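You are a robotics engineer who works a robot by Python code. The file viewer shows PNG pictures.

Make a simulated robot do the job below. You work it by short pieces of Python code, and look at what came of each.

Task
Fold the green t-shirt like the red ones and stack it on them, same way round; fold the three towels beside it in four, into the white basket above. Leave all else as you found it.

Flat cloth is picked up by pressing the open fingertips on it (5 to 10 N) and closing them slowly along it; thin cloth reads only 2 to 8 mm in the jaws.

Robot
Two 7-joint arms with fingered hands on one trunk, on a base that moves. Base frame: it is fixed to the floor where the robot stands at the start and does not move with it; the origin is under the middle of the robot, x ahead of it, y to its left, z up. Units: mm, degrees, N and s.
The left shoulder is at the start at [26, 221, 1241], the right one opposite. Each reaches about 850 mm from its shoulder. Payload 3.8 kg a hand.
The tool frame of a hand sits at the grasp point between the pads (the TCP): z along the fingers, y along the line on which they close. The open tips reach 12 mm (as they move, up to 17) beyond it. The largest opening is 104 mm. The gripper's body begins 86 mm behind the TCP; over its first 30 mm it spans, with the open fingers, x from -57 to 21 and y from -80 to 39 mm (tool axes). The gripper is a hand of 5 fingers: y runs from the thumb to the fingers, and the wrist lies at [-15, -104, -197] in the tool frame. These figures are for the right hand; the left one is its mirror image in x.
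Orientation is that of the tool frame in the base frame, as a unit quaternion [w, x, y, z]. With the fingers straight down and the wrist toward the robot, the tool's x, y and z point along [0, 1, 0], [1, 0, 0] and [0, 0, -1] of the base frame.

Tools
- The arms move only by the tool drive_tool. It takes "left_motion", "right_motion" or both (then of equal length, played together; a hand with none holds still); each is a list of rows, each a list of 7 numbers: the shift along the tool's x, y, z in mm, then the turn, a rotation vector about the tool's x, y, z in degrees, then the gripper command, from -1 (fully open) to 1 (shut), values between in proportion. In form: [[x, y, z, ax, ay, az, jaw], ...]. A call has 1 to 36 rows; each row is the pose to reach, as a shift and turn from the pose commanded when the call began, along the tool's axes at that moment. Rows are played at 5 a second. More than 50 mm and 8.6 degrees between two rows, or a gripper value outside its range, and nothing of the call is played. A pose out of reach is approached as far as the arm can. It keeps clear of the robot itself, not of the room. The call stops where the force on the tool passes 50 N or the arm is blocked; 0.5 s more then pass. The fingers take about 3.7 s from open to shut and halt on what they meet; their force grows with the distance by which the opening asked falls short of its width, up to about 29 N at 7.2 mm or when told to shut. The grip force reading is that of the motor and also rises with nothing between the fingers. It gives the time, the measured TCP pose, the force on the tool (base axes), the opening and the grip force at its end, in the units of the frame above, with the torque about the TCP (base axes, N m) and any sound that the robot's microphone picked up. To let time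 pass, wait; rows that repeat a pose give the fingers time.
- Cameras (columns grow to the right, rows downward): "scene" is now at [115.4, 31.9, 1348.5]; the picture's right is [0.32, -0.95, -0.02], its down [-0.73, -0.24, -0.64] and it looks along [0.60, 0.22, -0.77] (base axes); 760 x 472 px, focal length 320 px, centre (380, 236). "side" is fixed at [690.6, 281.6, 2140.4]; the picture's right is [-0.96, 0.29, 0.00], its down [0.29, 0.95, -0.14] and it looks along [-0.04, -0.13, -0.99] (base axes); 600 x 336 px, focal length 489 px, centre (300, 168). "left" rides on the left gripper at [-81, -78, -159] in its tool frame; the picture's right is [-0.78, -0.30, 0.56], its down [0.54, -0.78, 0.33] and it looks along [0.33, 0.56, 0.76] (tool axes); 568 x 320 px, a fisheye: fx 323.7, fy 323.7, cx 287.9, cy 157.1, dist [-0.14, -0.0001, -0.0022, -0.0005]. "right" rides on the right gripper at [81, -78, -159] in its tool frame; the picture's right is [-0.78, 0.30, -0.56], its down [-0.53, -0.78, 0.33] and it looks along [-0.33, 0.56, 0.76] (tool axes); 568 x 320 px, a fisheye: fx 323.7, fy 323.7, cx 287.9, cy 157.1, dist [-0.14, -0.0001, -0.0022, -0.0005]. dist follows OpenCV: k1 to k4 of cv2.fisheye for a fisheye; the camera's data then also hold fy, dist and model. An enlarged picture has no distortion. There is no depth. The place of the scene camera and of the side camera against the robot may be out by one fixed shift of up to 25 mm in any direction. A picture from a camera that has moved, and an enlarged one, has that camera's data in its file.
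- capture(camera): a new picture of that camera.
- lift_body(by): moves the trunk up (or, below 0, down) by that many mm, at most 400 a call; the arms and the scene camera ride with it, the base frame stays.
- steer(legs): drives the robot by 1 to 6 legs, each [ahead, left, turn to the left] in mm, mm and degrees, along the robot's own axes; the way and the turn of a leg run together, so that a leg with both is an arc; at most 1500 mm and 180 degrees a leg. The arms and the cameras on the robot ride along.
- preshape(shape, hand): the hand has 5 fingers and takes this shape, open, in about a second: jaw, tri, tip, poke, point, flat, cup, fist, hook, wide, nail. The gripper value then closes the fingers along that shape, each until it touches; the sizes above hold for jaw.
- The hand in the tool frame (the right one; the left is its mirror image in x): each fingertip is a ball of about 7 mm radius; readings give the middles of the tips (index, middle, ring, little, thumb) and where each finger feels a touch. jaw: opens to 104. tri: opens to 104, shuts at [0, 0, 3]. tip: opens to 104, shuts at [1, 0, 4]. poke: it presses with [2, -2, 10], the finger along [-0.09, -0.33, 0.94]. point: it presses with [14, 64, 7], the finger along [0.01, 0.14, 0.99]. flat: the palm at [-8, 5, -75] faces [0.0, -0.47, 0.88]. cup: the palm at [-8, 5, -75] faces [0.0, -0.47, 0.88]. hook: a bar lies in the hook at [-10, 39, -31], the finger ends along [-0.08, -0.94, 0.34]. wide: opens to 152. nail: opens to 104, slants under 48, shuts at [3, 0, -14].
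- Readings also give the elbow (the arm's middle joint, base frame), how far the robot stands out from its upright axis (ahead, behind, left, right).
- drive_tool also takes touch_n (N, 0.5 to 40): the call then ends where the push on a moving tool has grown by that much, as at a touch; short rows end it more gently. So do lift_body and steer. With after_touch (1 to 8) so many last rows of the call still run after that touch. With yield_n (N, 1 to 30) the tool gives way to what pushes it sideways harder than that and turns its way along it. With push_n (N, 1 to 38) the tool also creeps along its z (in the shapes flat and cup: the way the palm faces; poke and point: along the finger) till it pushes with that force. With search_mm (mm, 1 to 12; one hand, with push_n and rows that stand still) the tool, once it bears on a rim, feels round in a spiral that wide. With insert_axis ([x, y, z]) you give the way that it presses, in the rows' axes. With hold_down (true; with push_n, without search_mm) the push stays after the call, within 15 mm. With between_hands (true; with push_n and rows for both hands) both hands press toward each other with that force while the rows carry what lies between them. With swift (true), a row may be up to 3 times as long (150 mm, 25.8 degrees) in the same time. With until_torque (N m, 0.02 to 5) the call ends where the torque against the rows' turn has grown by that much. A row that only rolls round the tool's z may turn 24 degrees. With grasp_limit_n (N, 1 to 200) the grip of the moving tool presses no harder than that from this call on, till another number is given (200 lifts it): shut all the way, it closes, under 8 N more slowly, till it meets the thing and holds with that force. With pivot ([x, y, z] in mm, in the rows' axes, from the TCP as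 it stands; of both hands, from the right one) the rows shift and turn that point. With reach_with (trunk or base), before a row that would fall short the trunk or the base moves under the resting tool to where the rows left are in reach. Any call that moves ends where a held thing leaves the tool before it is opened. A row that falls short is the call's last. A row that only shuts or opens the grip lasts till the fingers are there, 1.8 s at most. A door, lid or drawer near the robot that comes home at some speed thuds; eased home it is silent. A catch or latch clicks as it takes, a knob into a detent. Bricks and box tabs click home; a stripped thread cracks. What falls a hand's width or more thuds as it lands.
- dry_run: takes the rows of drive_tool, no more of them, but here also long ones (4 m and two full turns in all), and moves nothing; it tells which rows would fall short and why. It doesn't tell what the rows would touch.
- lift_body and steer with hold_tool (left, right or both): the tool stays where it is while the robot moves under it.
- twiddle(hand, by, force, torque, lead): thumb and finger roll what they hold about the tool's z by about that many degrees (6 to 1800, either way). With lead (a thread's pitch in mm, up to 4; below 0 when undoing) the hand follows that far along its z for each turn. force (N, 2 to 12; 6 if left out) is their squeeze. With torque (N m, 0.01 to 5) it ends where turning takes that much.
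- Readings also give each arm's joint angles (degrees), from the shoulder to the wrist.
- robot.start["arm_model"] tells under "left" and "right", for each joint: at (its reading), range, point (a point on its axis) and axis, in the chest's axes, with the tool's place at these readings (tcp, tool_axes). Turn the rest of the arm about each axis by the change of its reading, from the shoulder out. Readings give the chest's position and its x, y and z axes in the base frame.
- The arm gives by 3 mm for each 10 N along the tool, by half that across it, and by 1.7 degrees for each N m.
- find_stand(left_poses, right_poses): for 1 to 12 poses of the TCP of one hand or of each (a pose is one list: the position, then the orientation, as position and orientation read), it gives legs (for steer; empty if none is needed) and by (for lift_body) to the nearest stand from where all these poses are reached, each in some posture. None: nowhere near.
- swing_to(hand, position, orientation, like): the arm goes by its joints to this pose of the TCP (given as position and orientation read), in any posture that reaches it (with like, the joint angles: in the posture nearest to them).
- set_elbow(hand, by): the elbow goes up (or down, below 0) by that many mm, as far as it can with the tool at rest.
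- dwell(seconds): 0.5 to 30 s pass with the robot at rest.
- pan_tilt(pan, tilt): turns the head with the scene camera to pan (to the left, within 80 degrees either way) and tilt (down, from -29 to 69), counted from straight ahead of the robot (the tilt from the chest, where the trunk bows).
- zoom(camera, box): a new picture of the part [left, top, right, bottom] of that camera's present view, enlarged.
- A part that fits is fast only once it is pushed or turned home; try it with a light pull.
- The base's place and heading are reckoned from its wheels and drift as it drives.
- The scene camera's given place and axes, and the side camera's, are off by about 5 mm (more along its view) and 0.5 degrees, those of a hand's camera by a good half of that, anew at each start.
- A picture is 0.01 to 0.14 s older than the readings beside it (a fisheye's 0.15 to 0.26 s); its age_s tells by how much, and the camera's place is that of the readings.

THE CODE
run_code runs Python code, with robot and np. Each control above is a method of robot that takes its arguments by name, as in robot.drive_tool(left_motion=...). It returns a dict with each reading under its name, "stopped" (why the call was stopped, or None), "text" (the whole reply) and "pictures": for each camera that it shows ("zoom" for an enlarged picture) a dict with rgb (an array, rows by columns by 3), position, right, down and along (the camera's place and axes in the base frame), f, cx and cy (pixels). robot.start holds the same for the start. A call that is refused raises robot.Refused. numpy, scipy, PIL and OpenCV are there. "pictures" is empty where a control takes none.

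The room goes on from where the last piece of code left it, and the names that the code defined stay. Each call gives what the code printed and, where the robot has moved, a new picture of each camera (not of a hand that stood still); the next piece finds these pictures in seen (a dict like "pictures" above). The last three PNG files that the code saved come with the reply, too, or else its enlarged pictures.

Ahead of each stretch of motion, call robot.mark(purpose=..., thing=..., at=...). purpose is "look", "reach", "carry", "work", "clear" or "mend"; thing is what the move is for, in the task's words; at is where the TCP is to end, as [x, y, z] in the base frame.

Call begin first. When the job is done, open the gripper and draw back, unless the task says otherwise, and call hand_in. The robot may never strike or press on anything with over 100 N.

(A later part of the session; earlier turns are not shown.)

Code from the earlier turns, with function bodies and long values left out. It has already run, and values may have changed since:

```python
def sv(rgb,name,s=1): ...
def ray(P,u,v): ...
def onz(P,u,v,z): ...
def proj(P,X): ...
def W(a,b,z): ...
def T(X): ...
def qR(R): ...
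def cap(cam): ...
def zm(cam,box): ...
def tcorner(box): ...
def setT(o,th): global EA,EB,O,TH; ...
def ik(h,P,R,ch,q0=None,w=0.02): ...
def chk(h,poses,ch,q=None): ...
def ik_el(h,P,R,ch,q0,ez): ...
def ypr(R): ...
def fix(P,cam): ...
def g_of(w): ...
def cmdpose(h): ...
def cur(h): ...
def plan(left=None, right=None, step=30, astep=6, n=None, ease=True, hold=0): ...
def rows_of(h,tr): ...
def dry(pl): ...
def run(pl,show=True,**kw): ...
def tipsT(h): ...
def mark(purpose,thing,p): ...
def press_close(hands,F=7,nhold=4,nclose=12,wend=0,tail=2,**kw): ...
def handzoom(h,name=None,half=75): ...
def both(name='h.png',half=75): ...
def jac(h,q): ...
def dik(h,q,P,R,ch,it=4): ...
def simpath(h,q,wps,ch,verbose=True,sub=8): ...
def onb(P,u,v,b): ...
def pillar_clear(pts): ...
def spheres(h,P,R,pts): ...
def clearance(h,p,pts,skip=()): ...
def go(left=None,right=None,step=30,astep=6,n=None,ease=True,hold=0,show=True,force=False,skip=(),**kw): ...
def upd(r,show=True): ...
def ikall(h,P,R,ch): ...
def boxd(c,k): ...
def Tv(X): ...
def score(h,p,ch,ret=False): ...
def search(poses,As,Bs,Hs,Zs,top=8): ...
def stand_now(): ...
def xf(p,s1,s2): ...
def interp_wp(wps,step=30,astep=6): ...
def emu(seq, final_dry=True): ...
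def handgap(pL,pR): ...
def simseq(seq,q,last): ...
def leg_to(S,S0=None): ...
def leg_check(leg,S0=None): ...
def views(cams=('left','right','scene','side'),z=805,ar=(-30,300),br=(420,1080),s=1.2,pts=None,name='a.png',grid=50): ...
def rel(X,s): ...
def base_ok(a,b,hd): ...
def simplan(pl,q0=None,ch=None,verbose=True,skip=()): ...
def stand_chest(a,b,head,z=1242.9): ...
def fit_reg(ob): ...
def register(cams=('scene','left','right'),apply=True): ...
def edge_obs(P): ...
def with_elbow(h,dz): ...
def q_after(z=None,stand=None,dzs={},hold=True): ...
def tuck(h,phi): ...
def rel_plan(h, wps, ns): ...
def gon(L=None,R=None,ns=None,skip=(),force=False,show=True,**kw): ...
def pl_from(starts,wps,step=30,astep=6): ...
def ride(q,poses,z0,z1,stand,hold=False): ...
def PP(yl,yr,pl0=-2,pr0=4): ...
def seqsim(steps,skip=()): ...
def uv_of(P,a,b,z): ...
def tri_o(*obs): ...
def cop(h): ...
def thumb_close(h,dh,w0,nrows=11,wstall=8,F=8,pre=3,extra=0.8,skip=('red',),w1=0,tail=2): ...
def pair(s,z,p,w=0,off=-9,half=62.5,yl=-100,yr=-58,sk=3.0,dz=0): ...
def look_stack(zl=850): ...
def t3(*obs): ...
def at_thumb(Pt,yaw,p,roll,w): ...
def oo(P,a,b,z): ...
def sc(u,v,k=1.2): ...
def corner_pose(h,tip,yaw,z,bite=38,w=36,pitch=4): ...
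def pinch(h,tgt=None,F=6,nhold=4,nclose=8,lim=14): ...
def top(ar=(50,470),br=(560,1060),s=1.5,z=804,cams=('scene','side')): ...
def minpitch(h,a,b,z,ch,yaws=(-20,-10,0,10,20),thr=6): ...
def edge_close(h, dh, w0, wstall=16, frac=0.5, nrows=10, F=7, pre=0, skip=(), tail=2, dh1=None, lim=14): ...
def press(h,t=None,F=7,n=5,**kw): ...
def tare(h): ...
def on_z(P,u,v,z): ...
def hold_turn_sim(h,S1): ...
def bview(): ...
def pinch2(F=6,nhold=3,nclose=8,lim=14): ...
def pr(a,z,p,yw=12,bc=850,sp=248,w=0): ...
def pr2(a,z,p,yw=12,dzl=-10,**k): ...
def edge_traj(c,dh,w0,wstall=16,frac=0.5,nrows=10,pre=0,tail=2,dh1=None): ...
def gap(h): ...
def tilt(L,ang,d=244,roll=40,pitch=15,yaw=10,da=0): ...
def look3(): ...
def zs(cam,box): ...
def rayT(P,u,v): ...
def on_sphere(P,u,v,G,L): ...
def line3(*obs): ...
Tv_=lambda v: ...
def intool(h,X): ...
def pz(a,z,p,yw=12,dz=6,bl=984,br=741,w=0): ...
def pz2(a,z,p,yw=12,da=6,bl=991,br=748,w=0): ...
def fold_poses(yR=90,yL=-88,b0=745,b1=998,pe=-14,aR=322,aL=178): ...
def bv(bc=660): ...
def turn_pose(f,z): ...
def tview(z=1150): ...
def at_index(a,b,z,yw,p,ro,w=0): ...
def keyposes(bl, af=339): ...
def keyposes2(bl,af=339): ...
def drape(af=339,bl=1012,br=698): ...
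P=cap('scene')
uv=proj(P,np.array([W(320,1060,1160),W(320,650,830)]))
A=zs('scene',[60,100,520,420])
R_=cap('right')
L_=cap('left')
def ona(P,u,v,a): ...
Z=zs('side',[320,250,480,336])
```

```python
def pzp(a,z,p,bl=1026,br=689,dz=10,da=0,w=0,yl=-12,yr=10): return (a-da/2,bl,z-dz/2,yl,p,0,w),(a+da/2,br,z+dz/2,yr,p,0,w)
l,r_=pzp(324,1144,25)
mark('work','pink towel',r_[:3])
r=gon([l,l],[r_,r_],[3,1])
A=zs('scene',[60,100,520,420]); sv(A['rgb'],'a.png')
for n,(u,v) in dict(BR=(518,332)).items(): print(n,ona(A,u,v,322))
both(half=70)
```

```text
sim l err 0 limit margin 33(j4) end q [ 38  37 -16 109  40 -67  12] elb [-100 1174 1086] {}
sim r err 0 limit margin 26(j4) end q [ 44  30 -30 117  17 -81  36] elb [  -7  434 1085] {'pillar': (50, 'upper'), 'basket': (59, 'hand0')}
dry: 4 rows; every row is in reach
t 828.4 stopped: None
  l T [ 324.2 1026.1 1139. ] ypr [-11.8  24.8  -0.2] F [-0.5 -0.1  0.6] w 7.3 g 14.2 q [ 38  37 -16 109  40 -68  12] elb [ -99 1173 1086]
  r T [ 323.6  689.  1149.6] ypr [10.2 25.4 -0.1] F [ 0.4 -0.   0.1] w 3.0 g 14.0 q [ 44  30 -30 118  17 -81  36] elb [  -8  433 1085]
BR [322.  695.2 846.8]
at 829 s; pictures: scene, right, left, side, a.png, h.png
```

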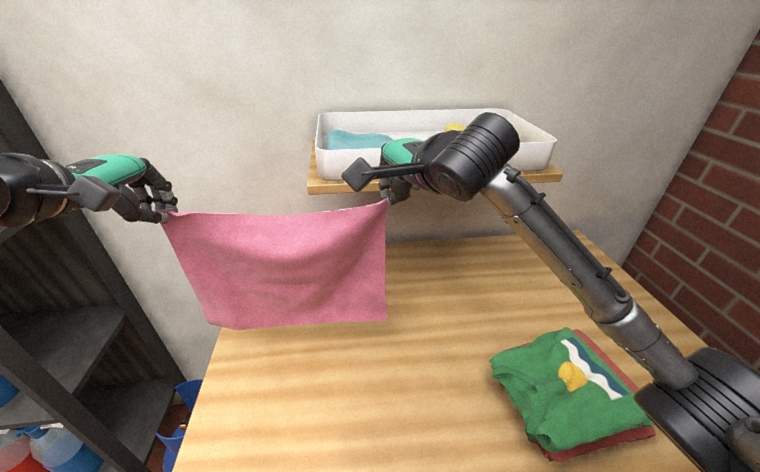

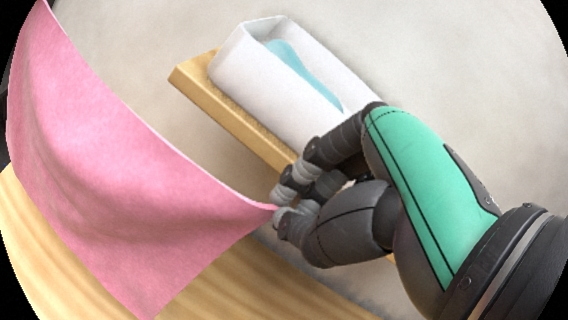

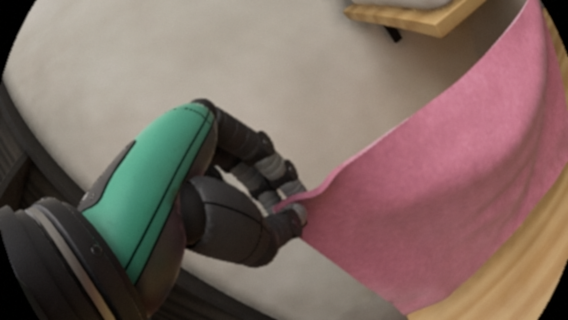

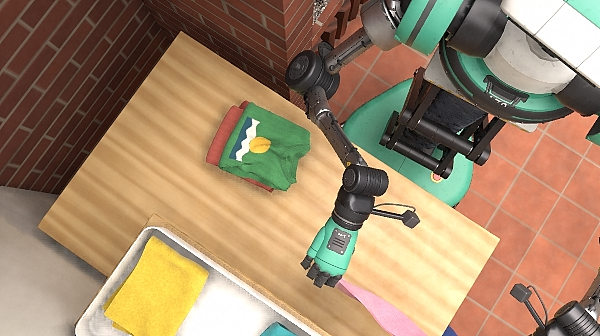

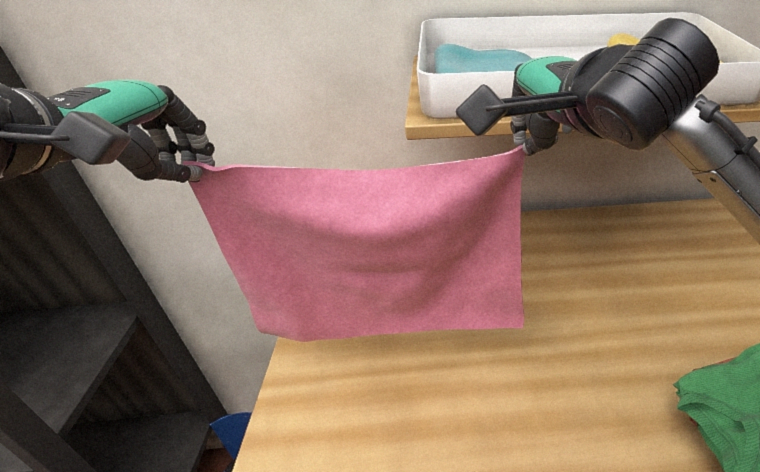

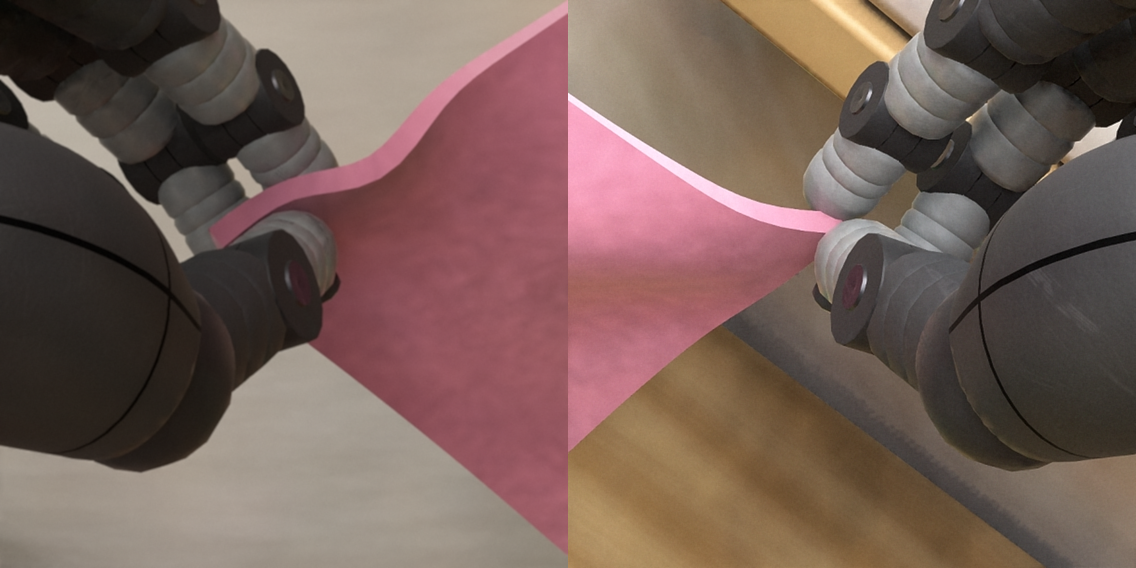

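```python
L_=cap('left'); R_=cap('right')
print('BL',t3((A,260,333),(L_,408,316))); print('BR',ona(A,523,327,322),'Bm',ona(A,400,333,322),ona(A,305,341,322))
D1=[(346,1130,25),(354,1116,25),(346,1101,25),(326,1086,23),(286,1068,20),(262,1045,16),(238,1022,13),(206,988,7),(186,960,2)]
wl=[pzp(*x)[0] for x in D1]; wr=[pzp(*x)[1] for x in D1]
pl={'left':rel_plan('left',wl,[1]*9),'right':rel_plan('right',wr,[1]*9)}
ok,q=simplan(pl,skip=('table',)); print(dry(pl))
D2=[(172,938,-3),(228,916,-10),(283,876,-18)]
pl2={'left':np.vstack([pl['left'],[pzp(*x)[0] for x in D2]]),'right':np.vstack([pl['right'],[pzp(*x)[1] for x in D2]])}
ok,q=simplan(pl2,skip=('table',))
```

```text
BL (array([ 337.7, 1041.4,  879.3]), array([1.8, 1.8]))
BR [322.  688.1 856.6] Bm [322.  858.5 869.2] [322.  983.2 871.6]
sim l err 0 limit margin 22(j4) end q [ 11  46 -16 122  39 -71  18] elb [-206 1201 1061] {}
sim r err 0 limit margin 15(j4) end q [ 21  36 -36 128  17 -88  43] elb [ -95  403 1037] {'pillar': (8, 'upper'), 'shelf': (42, 'hand0'), 'basket': (27, 'hand0')}
dry: 9 rows; every row is in reach
True
sim l err 0 limit margin 22(j4) end q [ 41  27 -34  75  39 -79   5] elb [ -71 1123 1068] {}
sim r err 0 limit margin 15(j4) end q [ 39  21 -39  84  29 -86  28] elb [ -17  478 1053] {'pillar': (8, 'upper'), 'shelf': (42, 'hand0'), 'basket': (27, 'hand0')}
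at 829 s; pictures: scene, side
```

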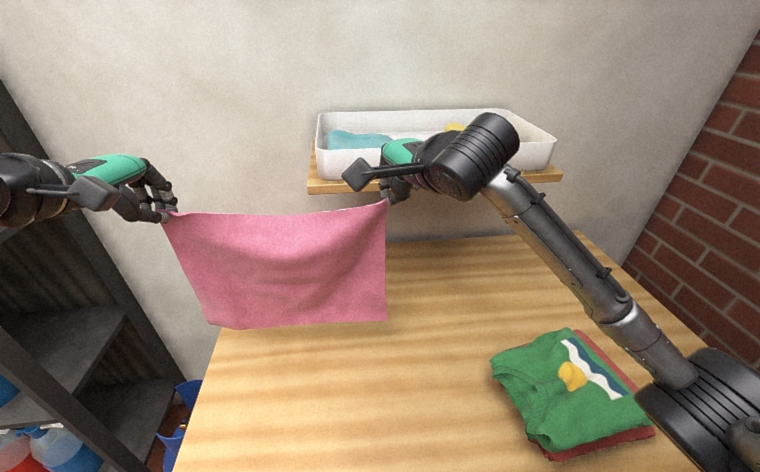

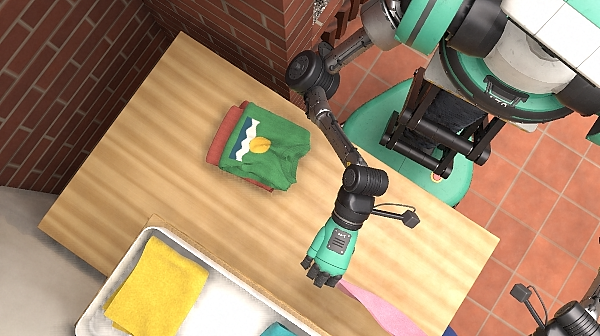

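```python
D1=[(346,1130,25,8,14),(354,1116,25,5,18),(346,1101,25,2,22),(326,1086,23,0,22),(286,1068,20,-3,22),(262,1045,16,-5,22),(238,1022,13,-6,22),(208,990,7,-6,22),(190,964,2,-6,22)]
wl=[pzp(a,z,p,dz=dz)[0] for a,z,p,y,dz in D1]; wr=[pzp(a,z,p,yr=y,dz=dz)[1] for a,z,p,y,dz in D1]
pl={'left':rel_plan('left',wl,[1]*9),'right':rel_plan('right',wr,[1]*9)}
ok,q=simplan(pl,skip=('table',)); print(dry(pl))
D2=[(172,938,-3),(228,916,-10),(283,876,-18),(330,828,-25)]
pl2={'left':np.vstack([pl['left'],[pzp(*x)[0] for x in D2]]),'right':np.vstack([pl['right'],[pzp(*x,yr=-4)[1] for x in D2]])}
ok,q=simplan(pl2,skip=('table',))
```

```text
sim l err 0 limit margin 22(j4) end q [ 12  46 -16 121  38 -71  17] elb [-203 1199 1060] {}
sim r err 0 limit margin 14(j6) end q [  23   28  -38  127    5 -100   54] elb [ -84  439 1022] {'pillar': (44, 'upper'), 'shelf': (47, 'hand0'), 'basket': (28, 'hand0')}
dry: 9 rows; every row is in reach
True
sim l err 0 limit margin 22(j4) end q [ 58  11 -37  33  38 -70  -8] elb [   1 1051 1118] {}
sim r err 0 limit margin 14(j6) end q [ 48   9 -35  54  24 -80  31] elb [  17  542 1077] {'pillar': (38, 'upper'), 'shelf': (47, 'hand0'), 'basket': (28, 'hand0')}
at 829 s; pictures: scene, side
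```

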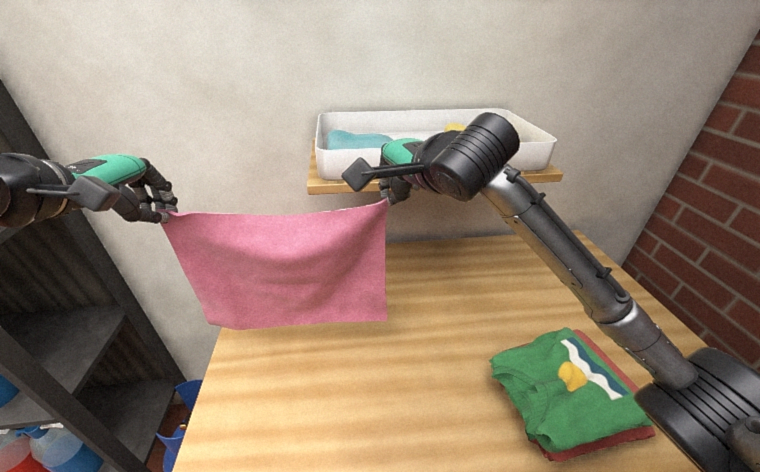

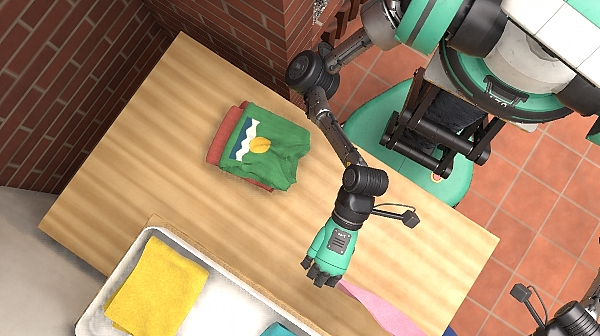

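```python
D1=[(346,1127,25,8,14),(354,1112,25,5,18),(346,1096,25,2,22),(326,1081,23,0,22),(286,1063,20,-2,22),(262,1040,16,-3,22),(238,1017,13,-3,22),(208,986,7,-3,22),(194,966,3,-3,22)]
wl=[pzp(a,z,p,dz=dz)[0] for a,z,p,y,dz in D1]; wr=[pzp(a,z,p,yr=y,dz=dz)[1] for a,z,p,y,dz in D1]
mark('work','pink towel',wr[-1][:3])
r=gon(wl,wr,[1]*9,skip=('table',))
top(ar=(100,450),br=(620,1100),s=1.9)
```

```text
sim l err 0 limit margin 22(j4) end q [ 12  46 -16 121  38 -70  17] elb [-203 1199 1059] {}
sim r err 0 limit margin 16(j4) end q [ 23  30 -37 127   7 -97  52] elb [ -84  432 1025] {'pillar': (38, 'upper'), 'shelf': (45, 'hand0'), 'basket': (28, 'hand0')}
dry: 9 rows; every row is in reach
t 832.0 stopped: None
  l T [ 194.9 1027.   954.8] ypr [-12.2   3.    0.1] F [ 0.1 -0.1  0.2] w 7.3 g 14.2 q [ 12  46 -16 120  38 -70  17] elb [-202 1199 1060]
  r T [193.4 689.6 977.8] ypr [-3.   2.6  0.2] F [ 0.3 -0.4  0.3] w 3.0 g 14.1 q [ 24  30 -37 127   8 -98  52] elb [ -82  432 1026]
at 832 s; pictures: scene, right, left, side, a.png
```

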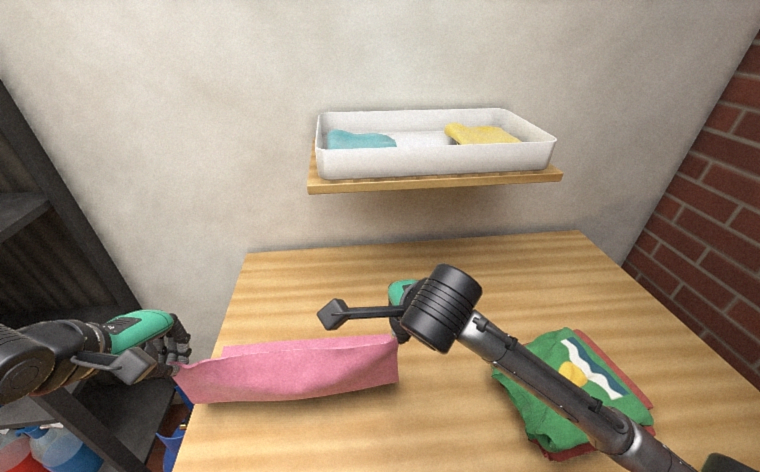

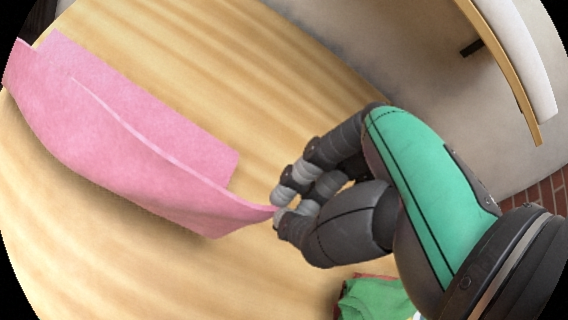

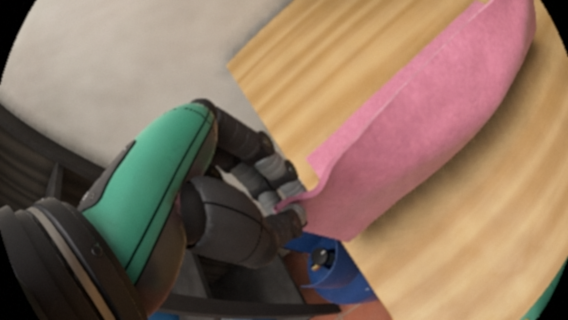

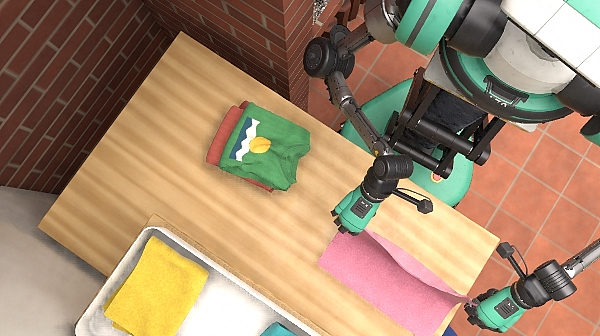

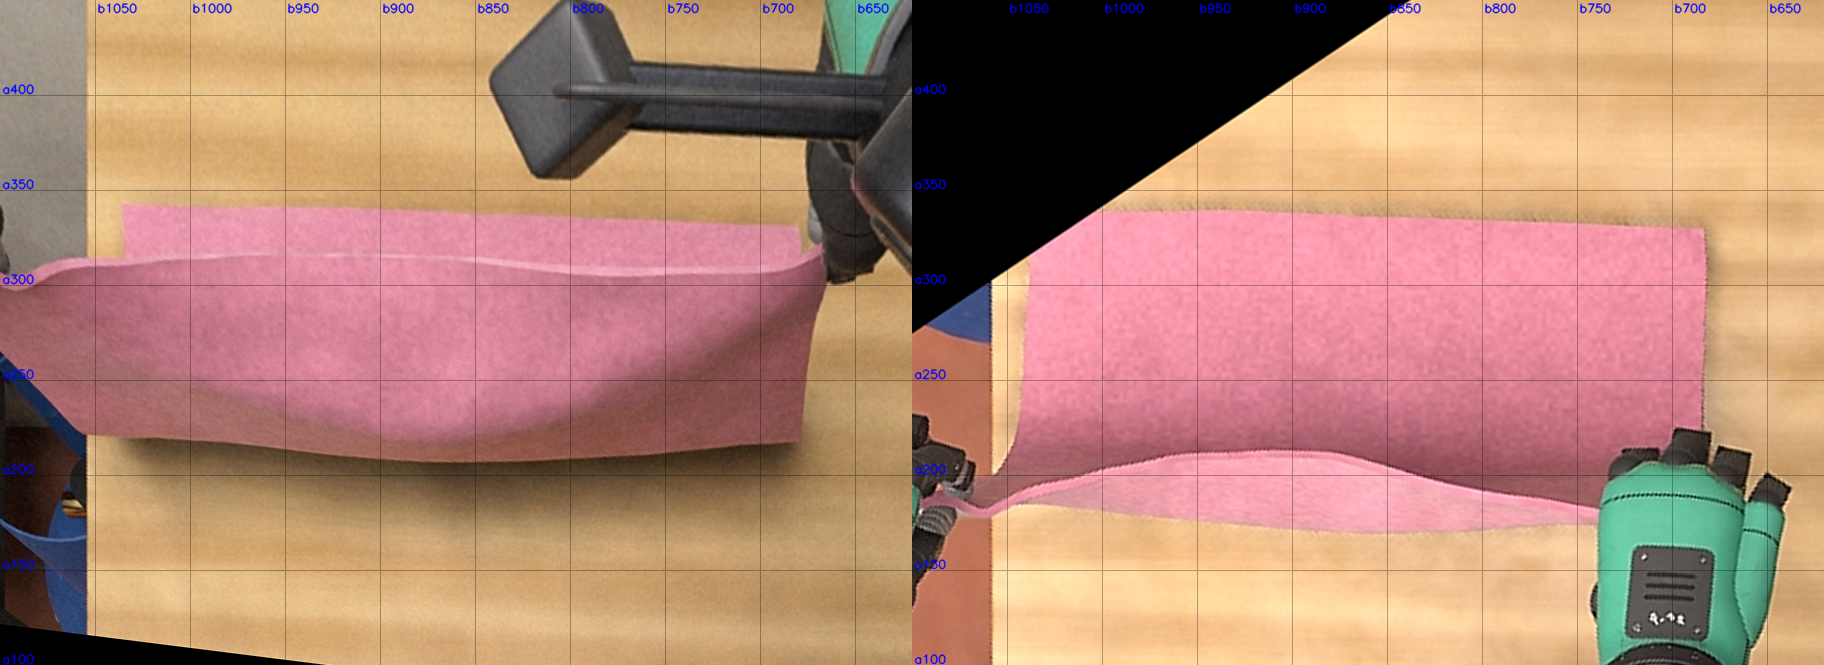

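```python
wl=[(192,1025,932,-12,-2,0,0),(238,1022,910,-12,-10,0,0),(285,1019,876,-12,-18,0,0)]
wr=[(182,687,955,-3,-2,0,0),(234,684,932,-2,-10,0,0),(288,682,891,0,-18,0,0)]
mark('work','pink towel',wr[-1][:3])
r=go(wl,wr,step=22,astep=5,skip=('table',))
top(ar=(100,450),br=(620,1100),s=1.9)
both(half=80)
```

```text
sim l err 0 limit margin 24(j4) end q [ 42  26 -33  75  38 -80   5] elb [ -68 1119 1068] {}
sim r err 0 limit margin 17(j4) end q [ 38  19 -35  85  24 -90  35] elb [ -19  487 1049] {'pillar': (36, 'upper')}
dry: 9 rows; every row is in reach
t 834.4 stopped: None
  l T [ 284.9 1018.7  876.6] ypr [-12.3 -17.9  -0.1] F [-0.  -0.4 -0.3] w 7.3 g 13.8 q [ 41  26 -33  76  38 -80   5] elb [ -69 1119 1067]
  r T [288.9 681.4 890.7] ypr [ -0.1 -17.9  -0.2] F [ 0.4 -0.3  0. ] w 3.0 g 13.6 q [ 38  19 -35  85  23 -90  35] elb [ -19  489 1048]
at 834 s; pictures: scene, right, left, side, a.png, h.png
```

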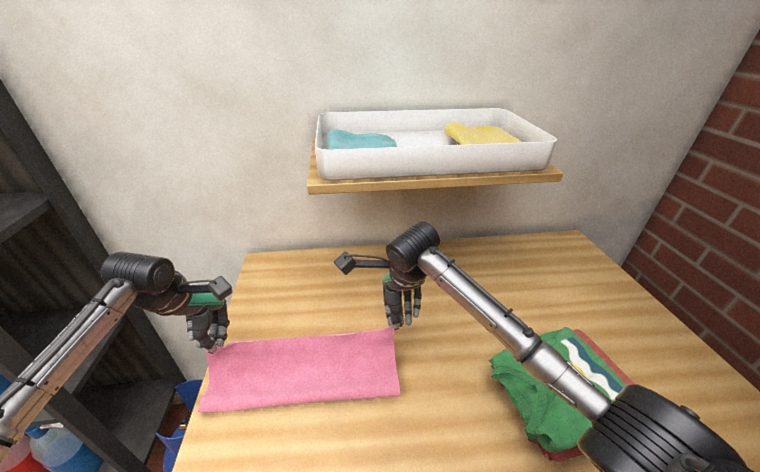

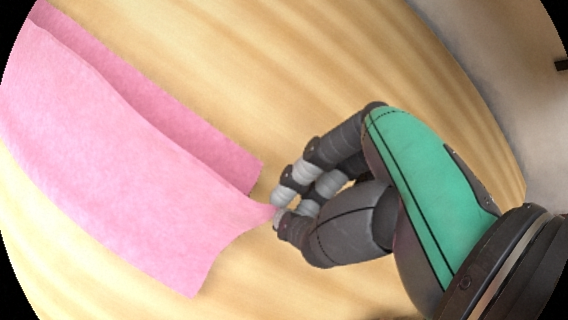

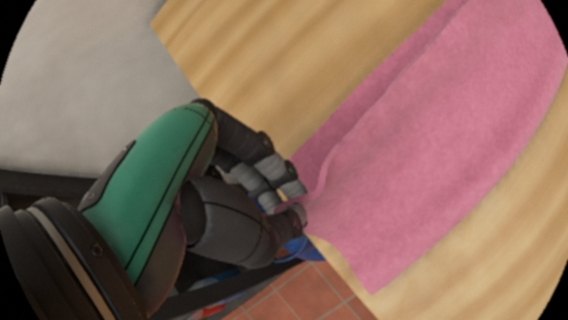

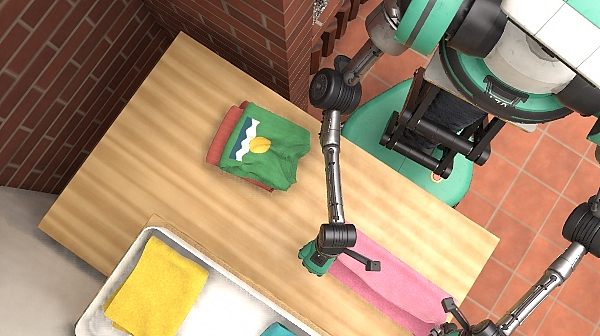

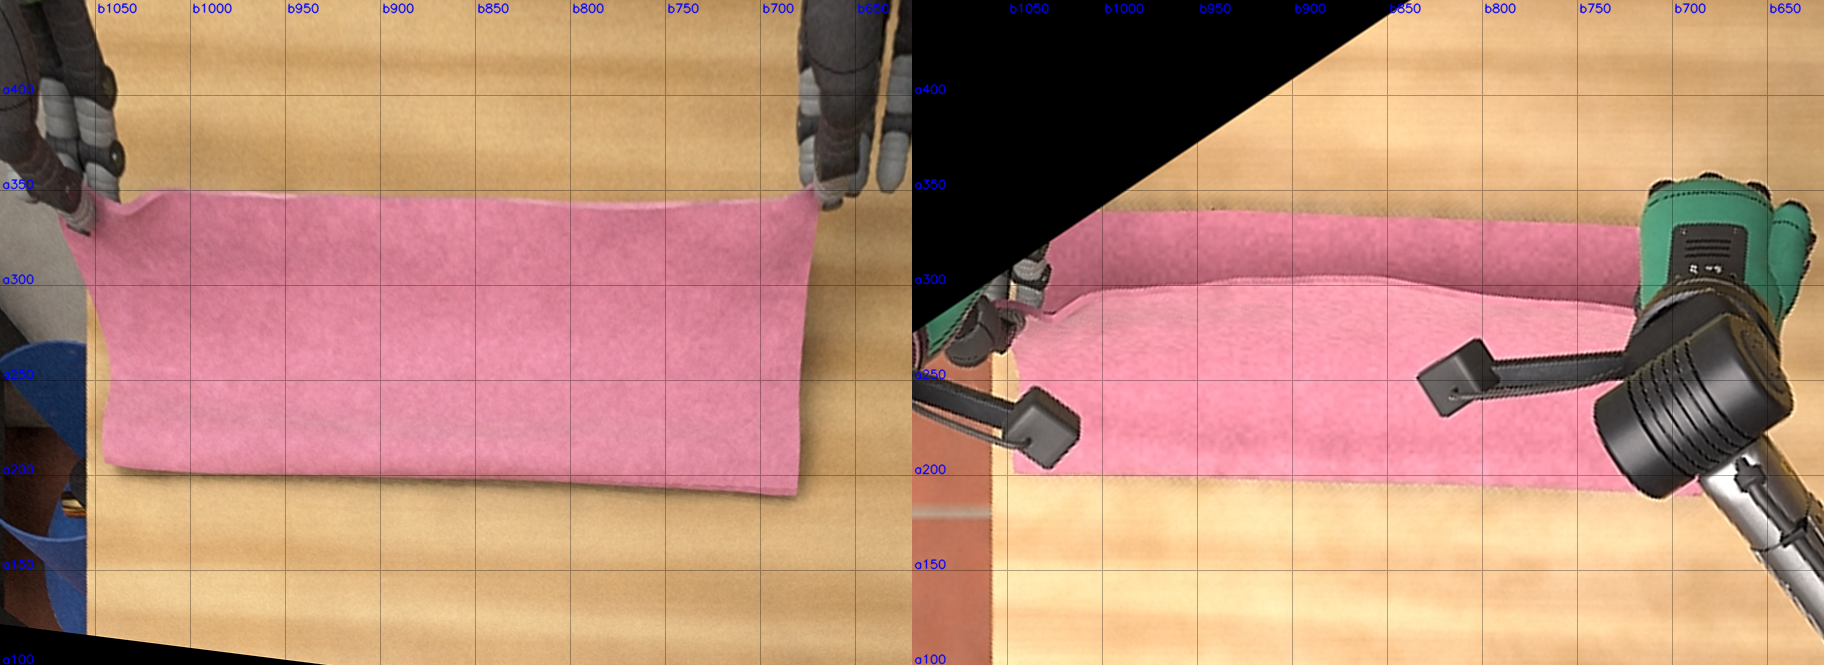

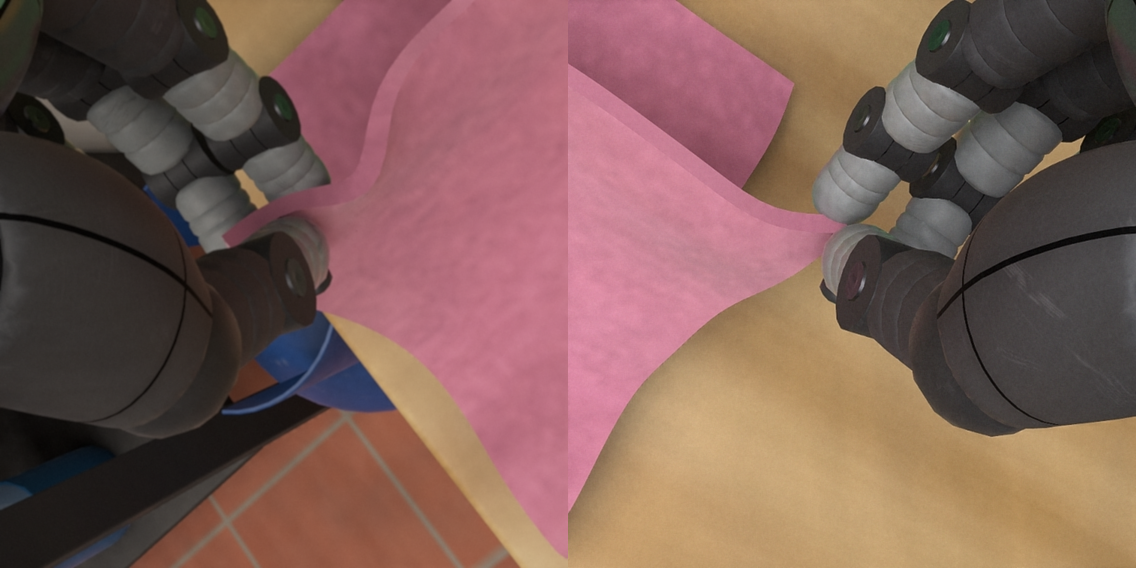

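```python
wl=[(308,1018,852,-12,-22,0,0),(327,1018,826,-12,-25,0,0)]
wr=[(310,681,860,0,-22,0,0),(327,680,827,0,-25,0,0)]
mark('work','pink towel',wr[-1][:3])
r=go(wl,wr,step=16,astep=5,skip=('table',))
top(ar=(100,450),br=(620,1100),s=1.9)
both(half=80)
```

```text
sim l err 0 limit margin 34(j2) end q [ 56  12 -37  37  37 -72  -6] elb [  -4 1053 1110] {}
sim r err 0 limit margin 25(j6) end q [ 47  10 -36  55  26 -80  27] elb [  14  534 1074] {}
dry: 7 rows; every row is in reach
t 836.3 stopped: None
  l T [ 327.  1018.7  826.1] ypr [-11.8 -24.9  -0. ] F [-0.4 -0.9  0.2] w 7.3 g 14.4 q [ 56  12 -36  38  36 -72  -6] elb [  -5 1054 1109]
  r T [326.6 679.8 827.5] ypr [  0.1 -24.8  -0. ] F [-0.  -0.6  0.2] w 3.0 g 13.8 q [ 47  10 -35  56  25 -80  27] elb [  13  533 1072]
at 836 s; pictures: scene, right, left, side, a.png, h.png
```

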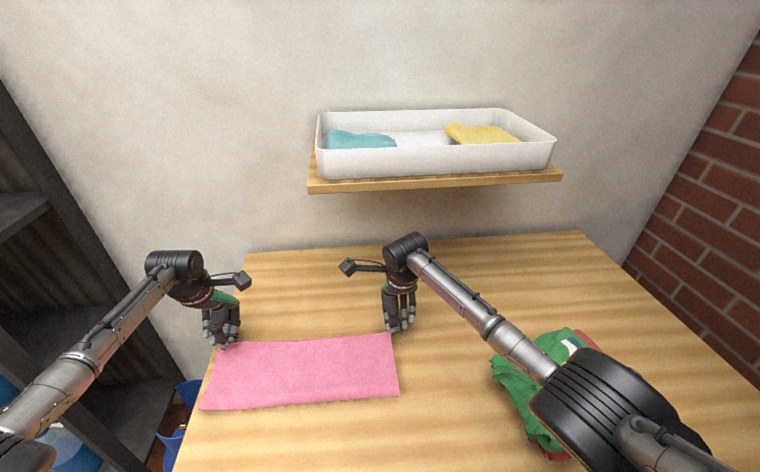

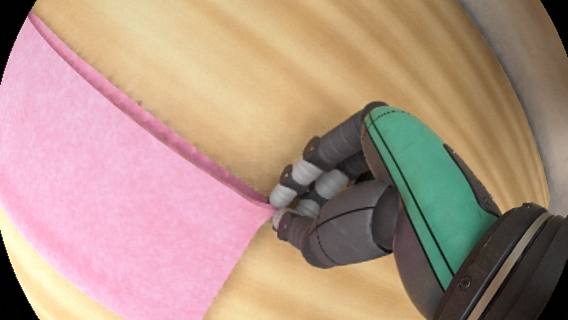

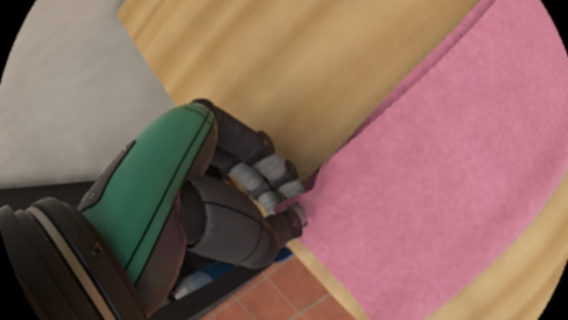

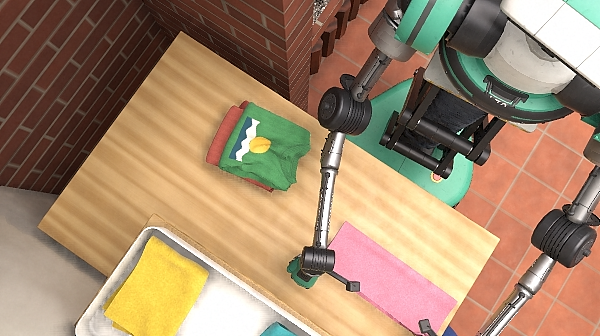

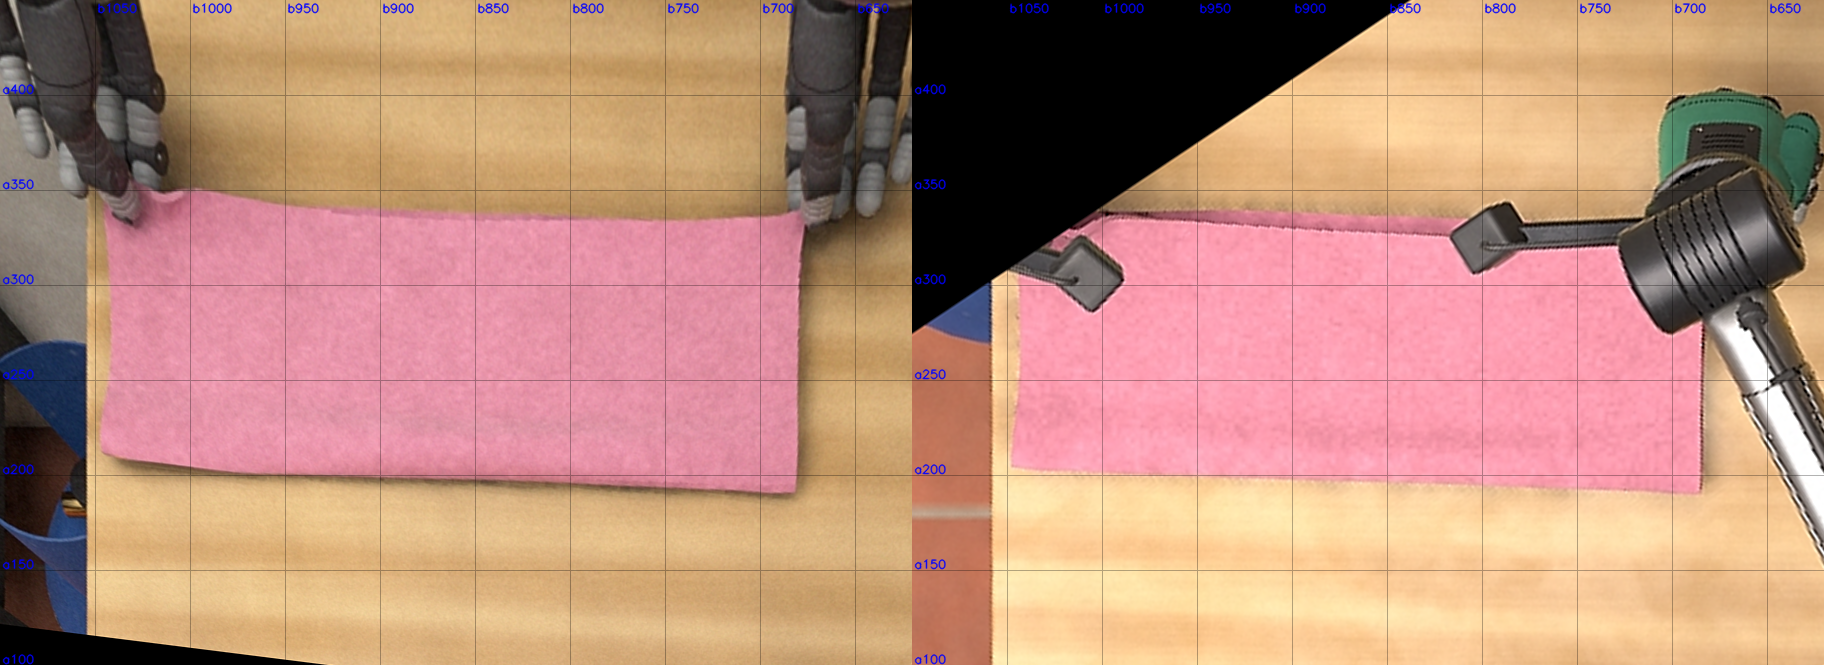

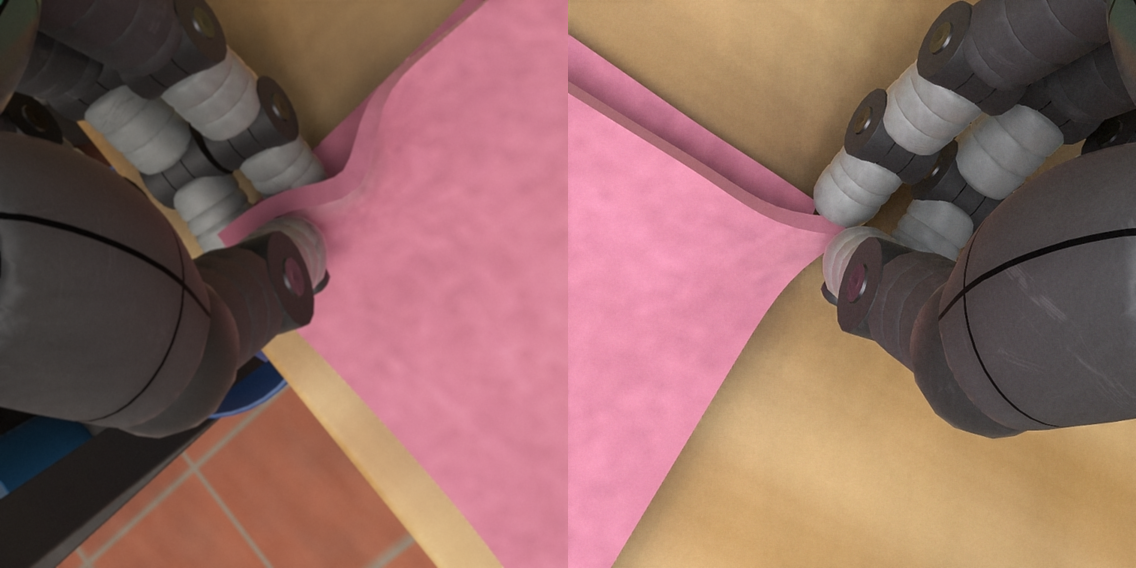

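```python
def cfgA(be,aL,aR,z,out=12,wl=42,wr=44,yl=-88,yr=87,beR=None):
    beR=be if beR is None else beR
    # left: fingers 'out' mm right of the edge; right: thumb 'out' mm right of the edge
    return (aL,be-out+(wl+14)/2,z,yl,-5,0,wl),(aR,beR-out+(wr+14)/2,z,yr,5,0,wr)
cl,cr=cfgA(681,201,320,826)
hl,hr=cfgA(681,196,326,865)
print(cl,cr)
q,po=seqsim([('move',[(329,1018,824,-12,-25,0,24),(344,1020,828,-12,-25,0,24),(345,1018,880,-15,-20,0,30)],[(333,680,824,0,-25,0,24),(346,680,828,0,-25,0,24),(350,682,880,8,-18,0,30)],('table',)),
  ('move',[(260,880,900,-55,-10,0,42),hl],[(345,690,890,50,-5,0,44),hr],('table',)),
  ('move',[cl],[cr],('table',)),
  ('move',[(201,730,890,-88,0,0,0),(205,800,940,-88,5,0,0),(207,860,950,-88,8,0,0)],[(320,730,890,87,0,0,0),(324,800,940,85,-2,0,0),(326,860,950,82,-4,0,0)],('table',)),
  ])
```

```text
(201, 697.0, 826, -88, -5, 0, 42) (320, 698.0, 826, 87, 5, 0, 44)
-- move 
sim l err 0 limit margin 21(j4) end q [ 55  16 -35  50  38 -76  -6] elb [  -8 1074 1109] {}
sim r err 0 limit margin 30(j2) end q [ 48  13 -35  64  27 -80  21] elb [  19  518 1078] {'shelf': (53, 'hand5'), 'basket': (68, 'hand5')}
-- move 
sim l err 0 limit margin 25(j2) end q [ 42   3 -51  74  54 -75 -46] elb [ -43  997 1049] {}
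sim r err 0 limit margin 34(j6) end q [ 47  17 -32  52  74 -76 -75] elb [  17  495 1082] {'shelf': (35, 'hand5'), 'basket': (54, 'hand5')}
sim arms gap 42 ('hand0', 'hand0', 12)
-- move 
sim l err 0 limit margin 23(j2) end q [ 41   1 -52  66  54 -71 -51] elb [ -46  988 1046] {}
sim r err 0 limit margin 38(j2) end q [ 46  16 -32  47  74 -73 -80] elb [  13  504 1075] {'shelf': (35, 'hand5'), 'basket': (57, 'hand5')}
sim arms gap 34 ('hand1', 'hand1', 2)
-- move 
sim l err 0 limit margin 23(j2) end q [ 36  24 -31  90  77 -85 -58] elb [ -79 1111 1051] {}
sim r err 0 limit margin 22(j2) end q [ 61   0 -42  49  60 -75 -48] elb [  51  591 1132] {'shelf': (17, 'hand5'), 'basket': (21, 'hand5'), 'bskL': (35, 'hand5')}
sim arms gap 34 ('hand1', 'hand1', 0)
at 836 s; pictures: none, as the robot has not moved
```

```python
mark('work','pink towel',(333,680,824))
L=[(329,1018,823,-12,-25,0,0),(329,1018,823,-12,-25,0,24),(344,1020,828,-12,-25,0,24),(345,1016,868,-16,-21,0,30)]
R=[(333,680,823,0,-25,0,0),(333,680,823,0,-25,0,24),(346,680,828,0,-25,0,24),(348,682,868,6,-20,0,30)]
r=gon(L,R,[2,3,2,2],skip=('table',),show=False)
mark('reach','pink towel',hr[:3])
r=go([(270,900,900,-52,-11,0,42),hl],[(340,690,885,48,-6,0,44),hr],step=34,astep=7,skip=('table',))
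top(ar=(100,450),br=(620,1100),s=1.9)
both(half=90)
```

```text
sim l err 0 limit margin 13(j4) end q [ 57  13 -35  43  38 -74  -9] elb [  -4 1064 1115] {}
sim r err 0 limit margin 30(j2) end q [ 49  12 -35  59  26 -80  22] elb [  20  527 1081] {'shelf': (56, 'hand5'), 'basket': (68, 'hand5')}
dry: 9 rows; every row is in reach
sim l err 0 limit margin 24(j2) end q [ 42   2 -50  72  54 -76 -47] elb [ -46  993 1049] {}
sim r err 0 limit margin 35(j2) end q [ 48  17 -31  51  74 -76 -76] elb [  16  498 1083] {'shelf': (35, 'hand5'), 'basket': (56, 'hand5')}
sim arms gap 36 ('hand0', 'hand0', 11)
dry: 15 rows; every row is in reach
t 843.3 stopped: None
  l T [196.  696.8 865.7] ypr [-88.   -4.9   0.2] F [-0.3 -0.4  0. ] w 40.8 g 0.2 q [ 42   2 -51  73  54 -75 -47] elb [ -45  996 1049]
  r T [326.4 697.8 864.3] ypr [87.3  4.9 -0.2] F [ 0.2 -0.3  0.3] w 43.5 g 0.0 q [ 48  17 -32  52  74 -76 -76] elb [  16  497 1083]
at 843 s; pictures: scene, right, left, side, a.png, h.png
```

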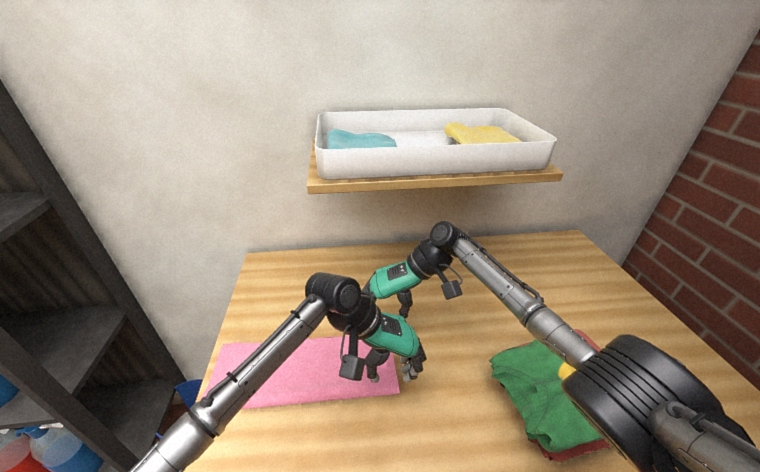

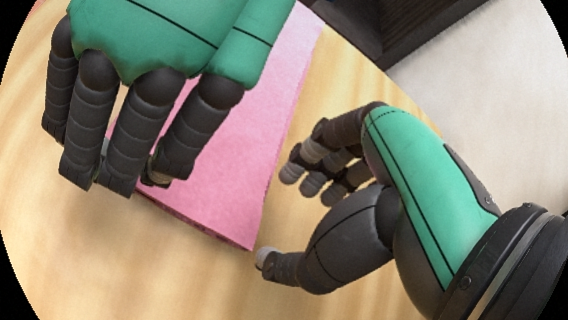

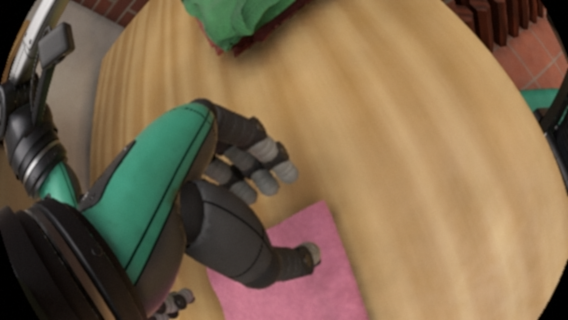

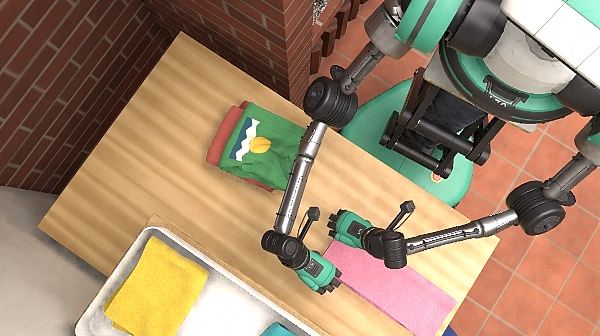

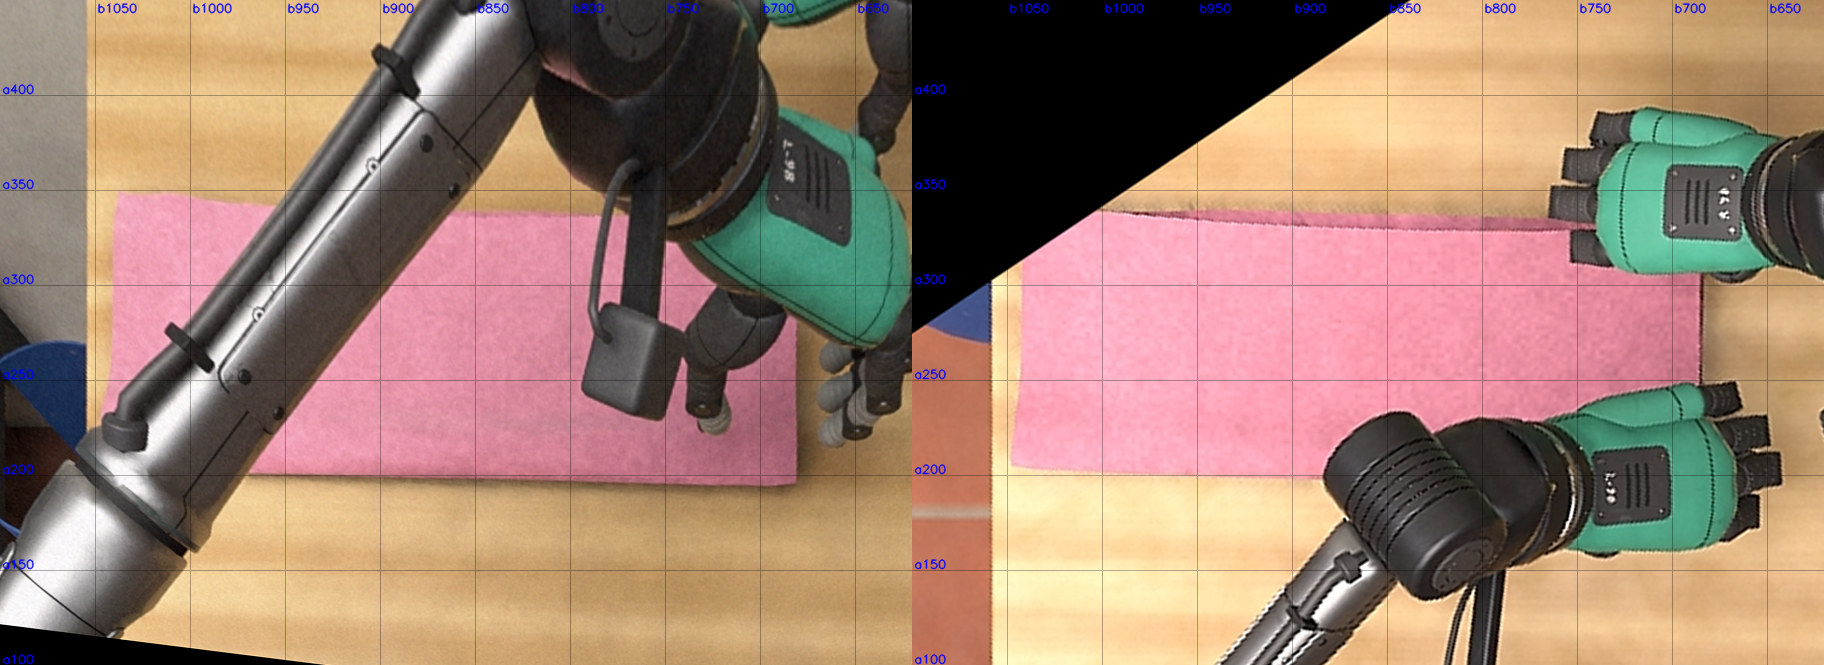

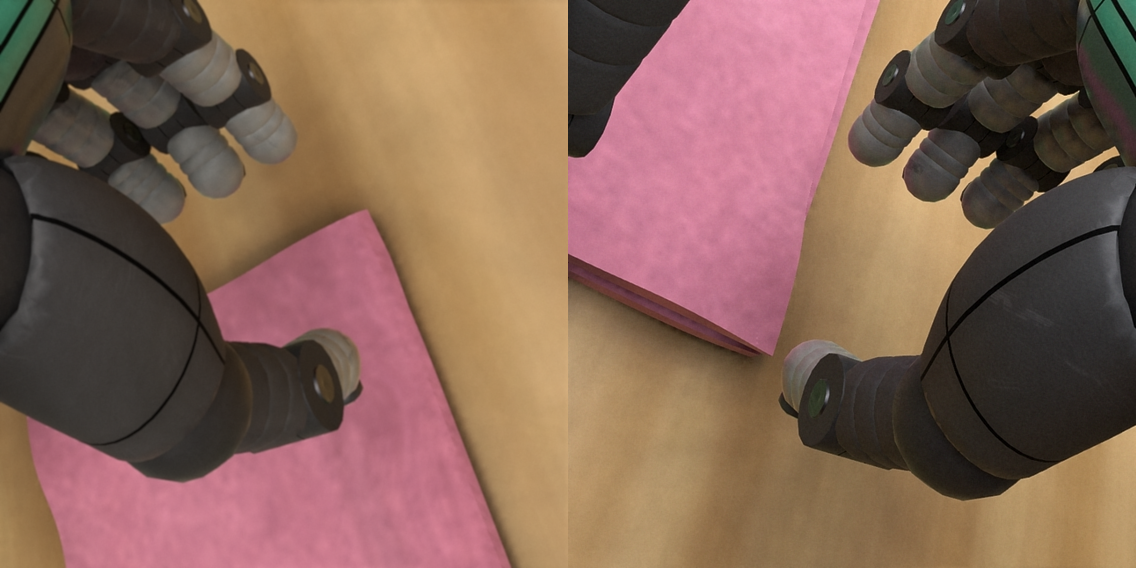

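```python
PL=handzoom('left',half=90); PR=handzoom('right',half=90)
for z in (808,812,816): print('L',z,T(onz(PL,368,210,z)),T(onz(PL,212,293,z)),T(onz(PL,510,566,z)))
print('R top',T(onz(PR,773-568,354,811)),'bot',T(onz(PR,757-568,356,802)),T(onz(PR,570-568,279,802)),T(onz(PR,570-568,255,811)),'far',T(onz(PR,865-568,3,811)),T(onz(PR,878-568,3,805)))
```

```text
L 808 [195.1 677.5 808. ] [253.6 676.6 808. ] [196.4 772.  808. ]
L 812 [193.7 679.  812. ] [251.1 678.1 812. ] [195.  771.8 812. ]
L 816 [192.2 680.4 816. ] [248.6 679.6 816. ] [193.5 771.6 816. ]
R top [338.9 687.  811. ] bot [338.7 688.  802. ] [283.9 685.9 802. ] [279.7 687.9 811. ] far [335.2 814.5 811. ] [342.9 824.3 805. ]
at 843 s; pictures: 1949_zoom.png, 1951_zoom.png
```

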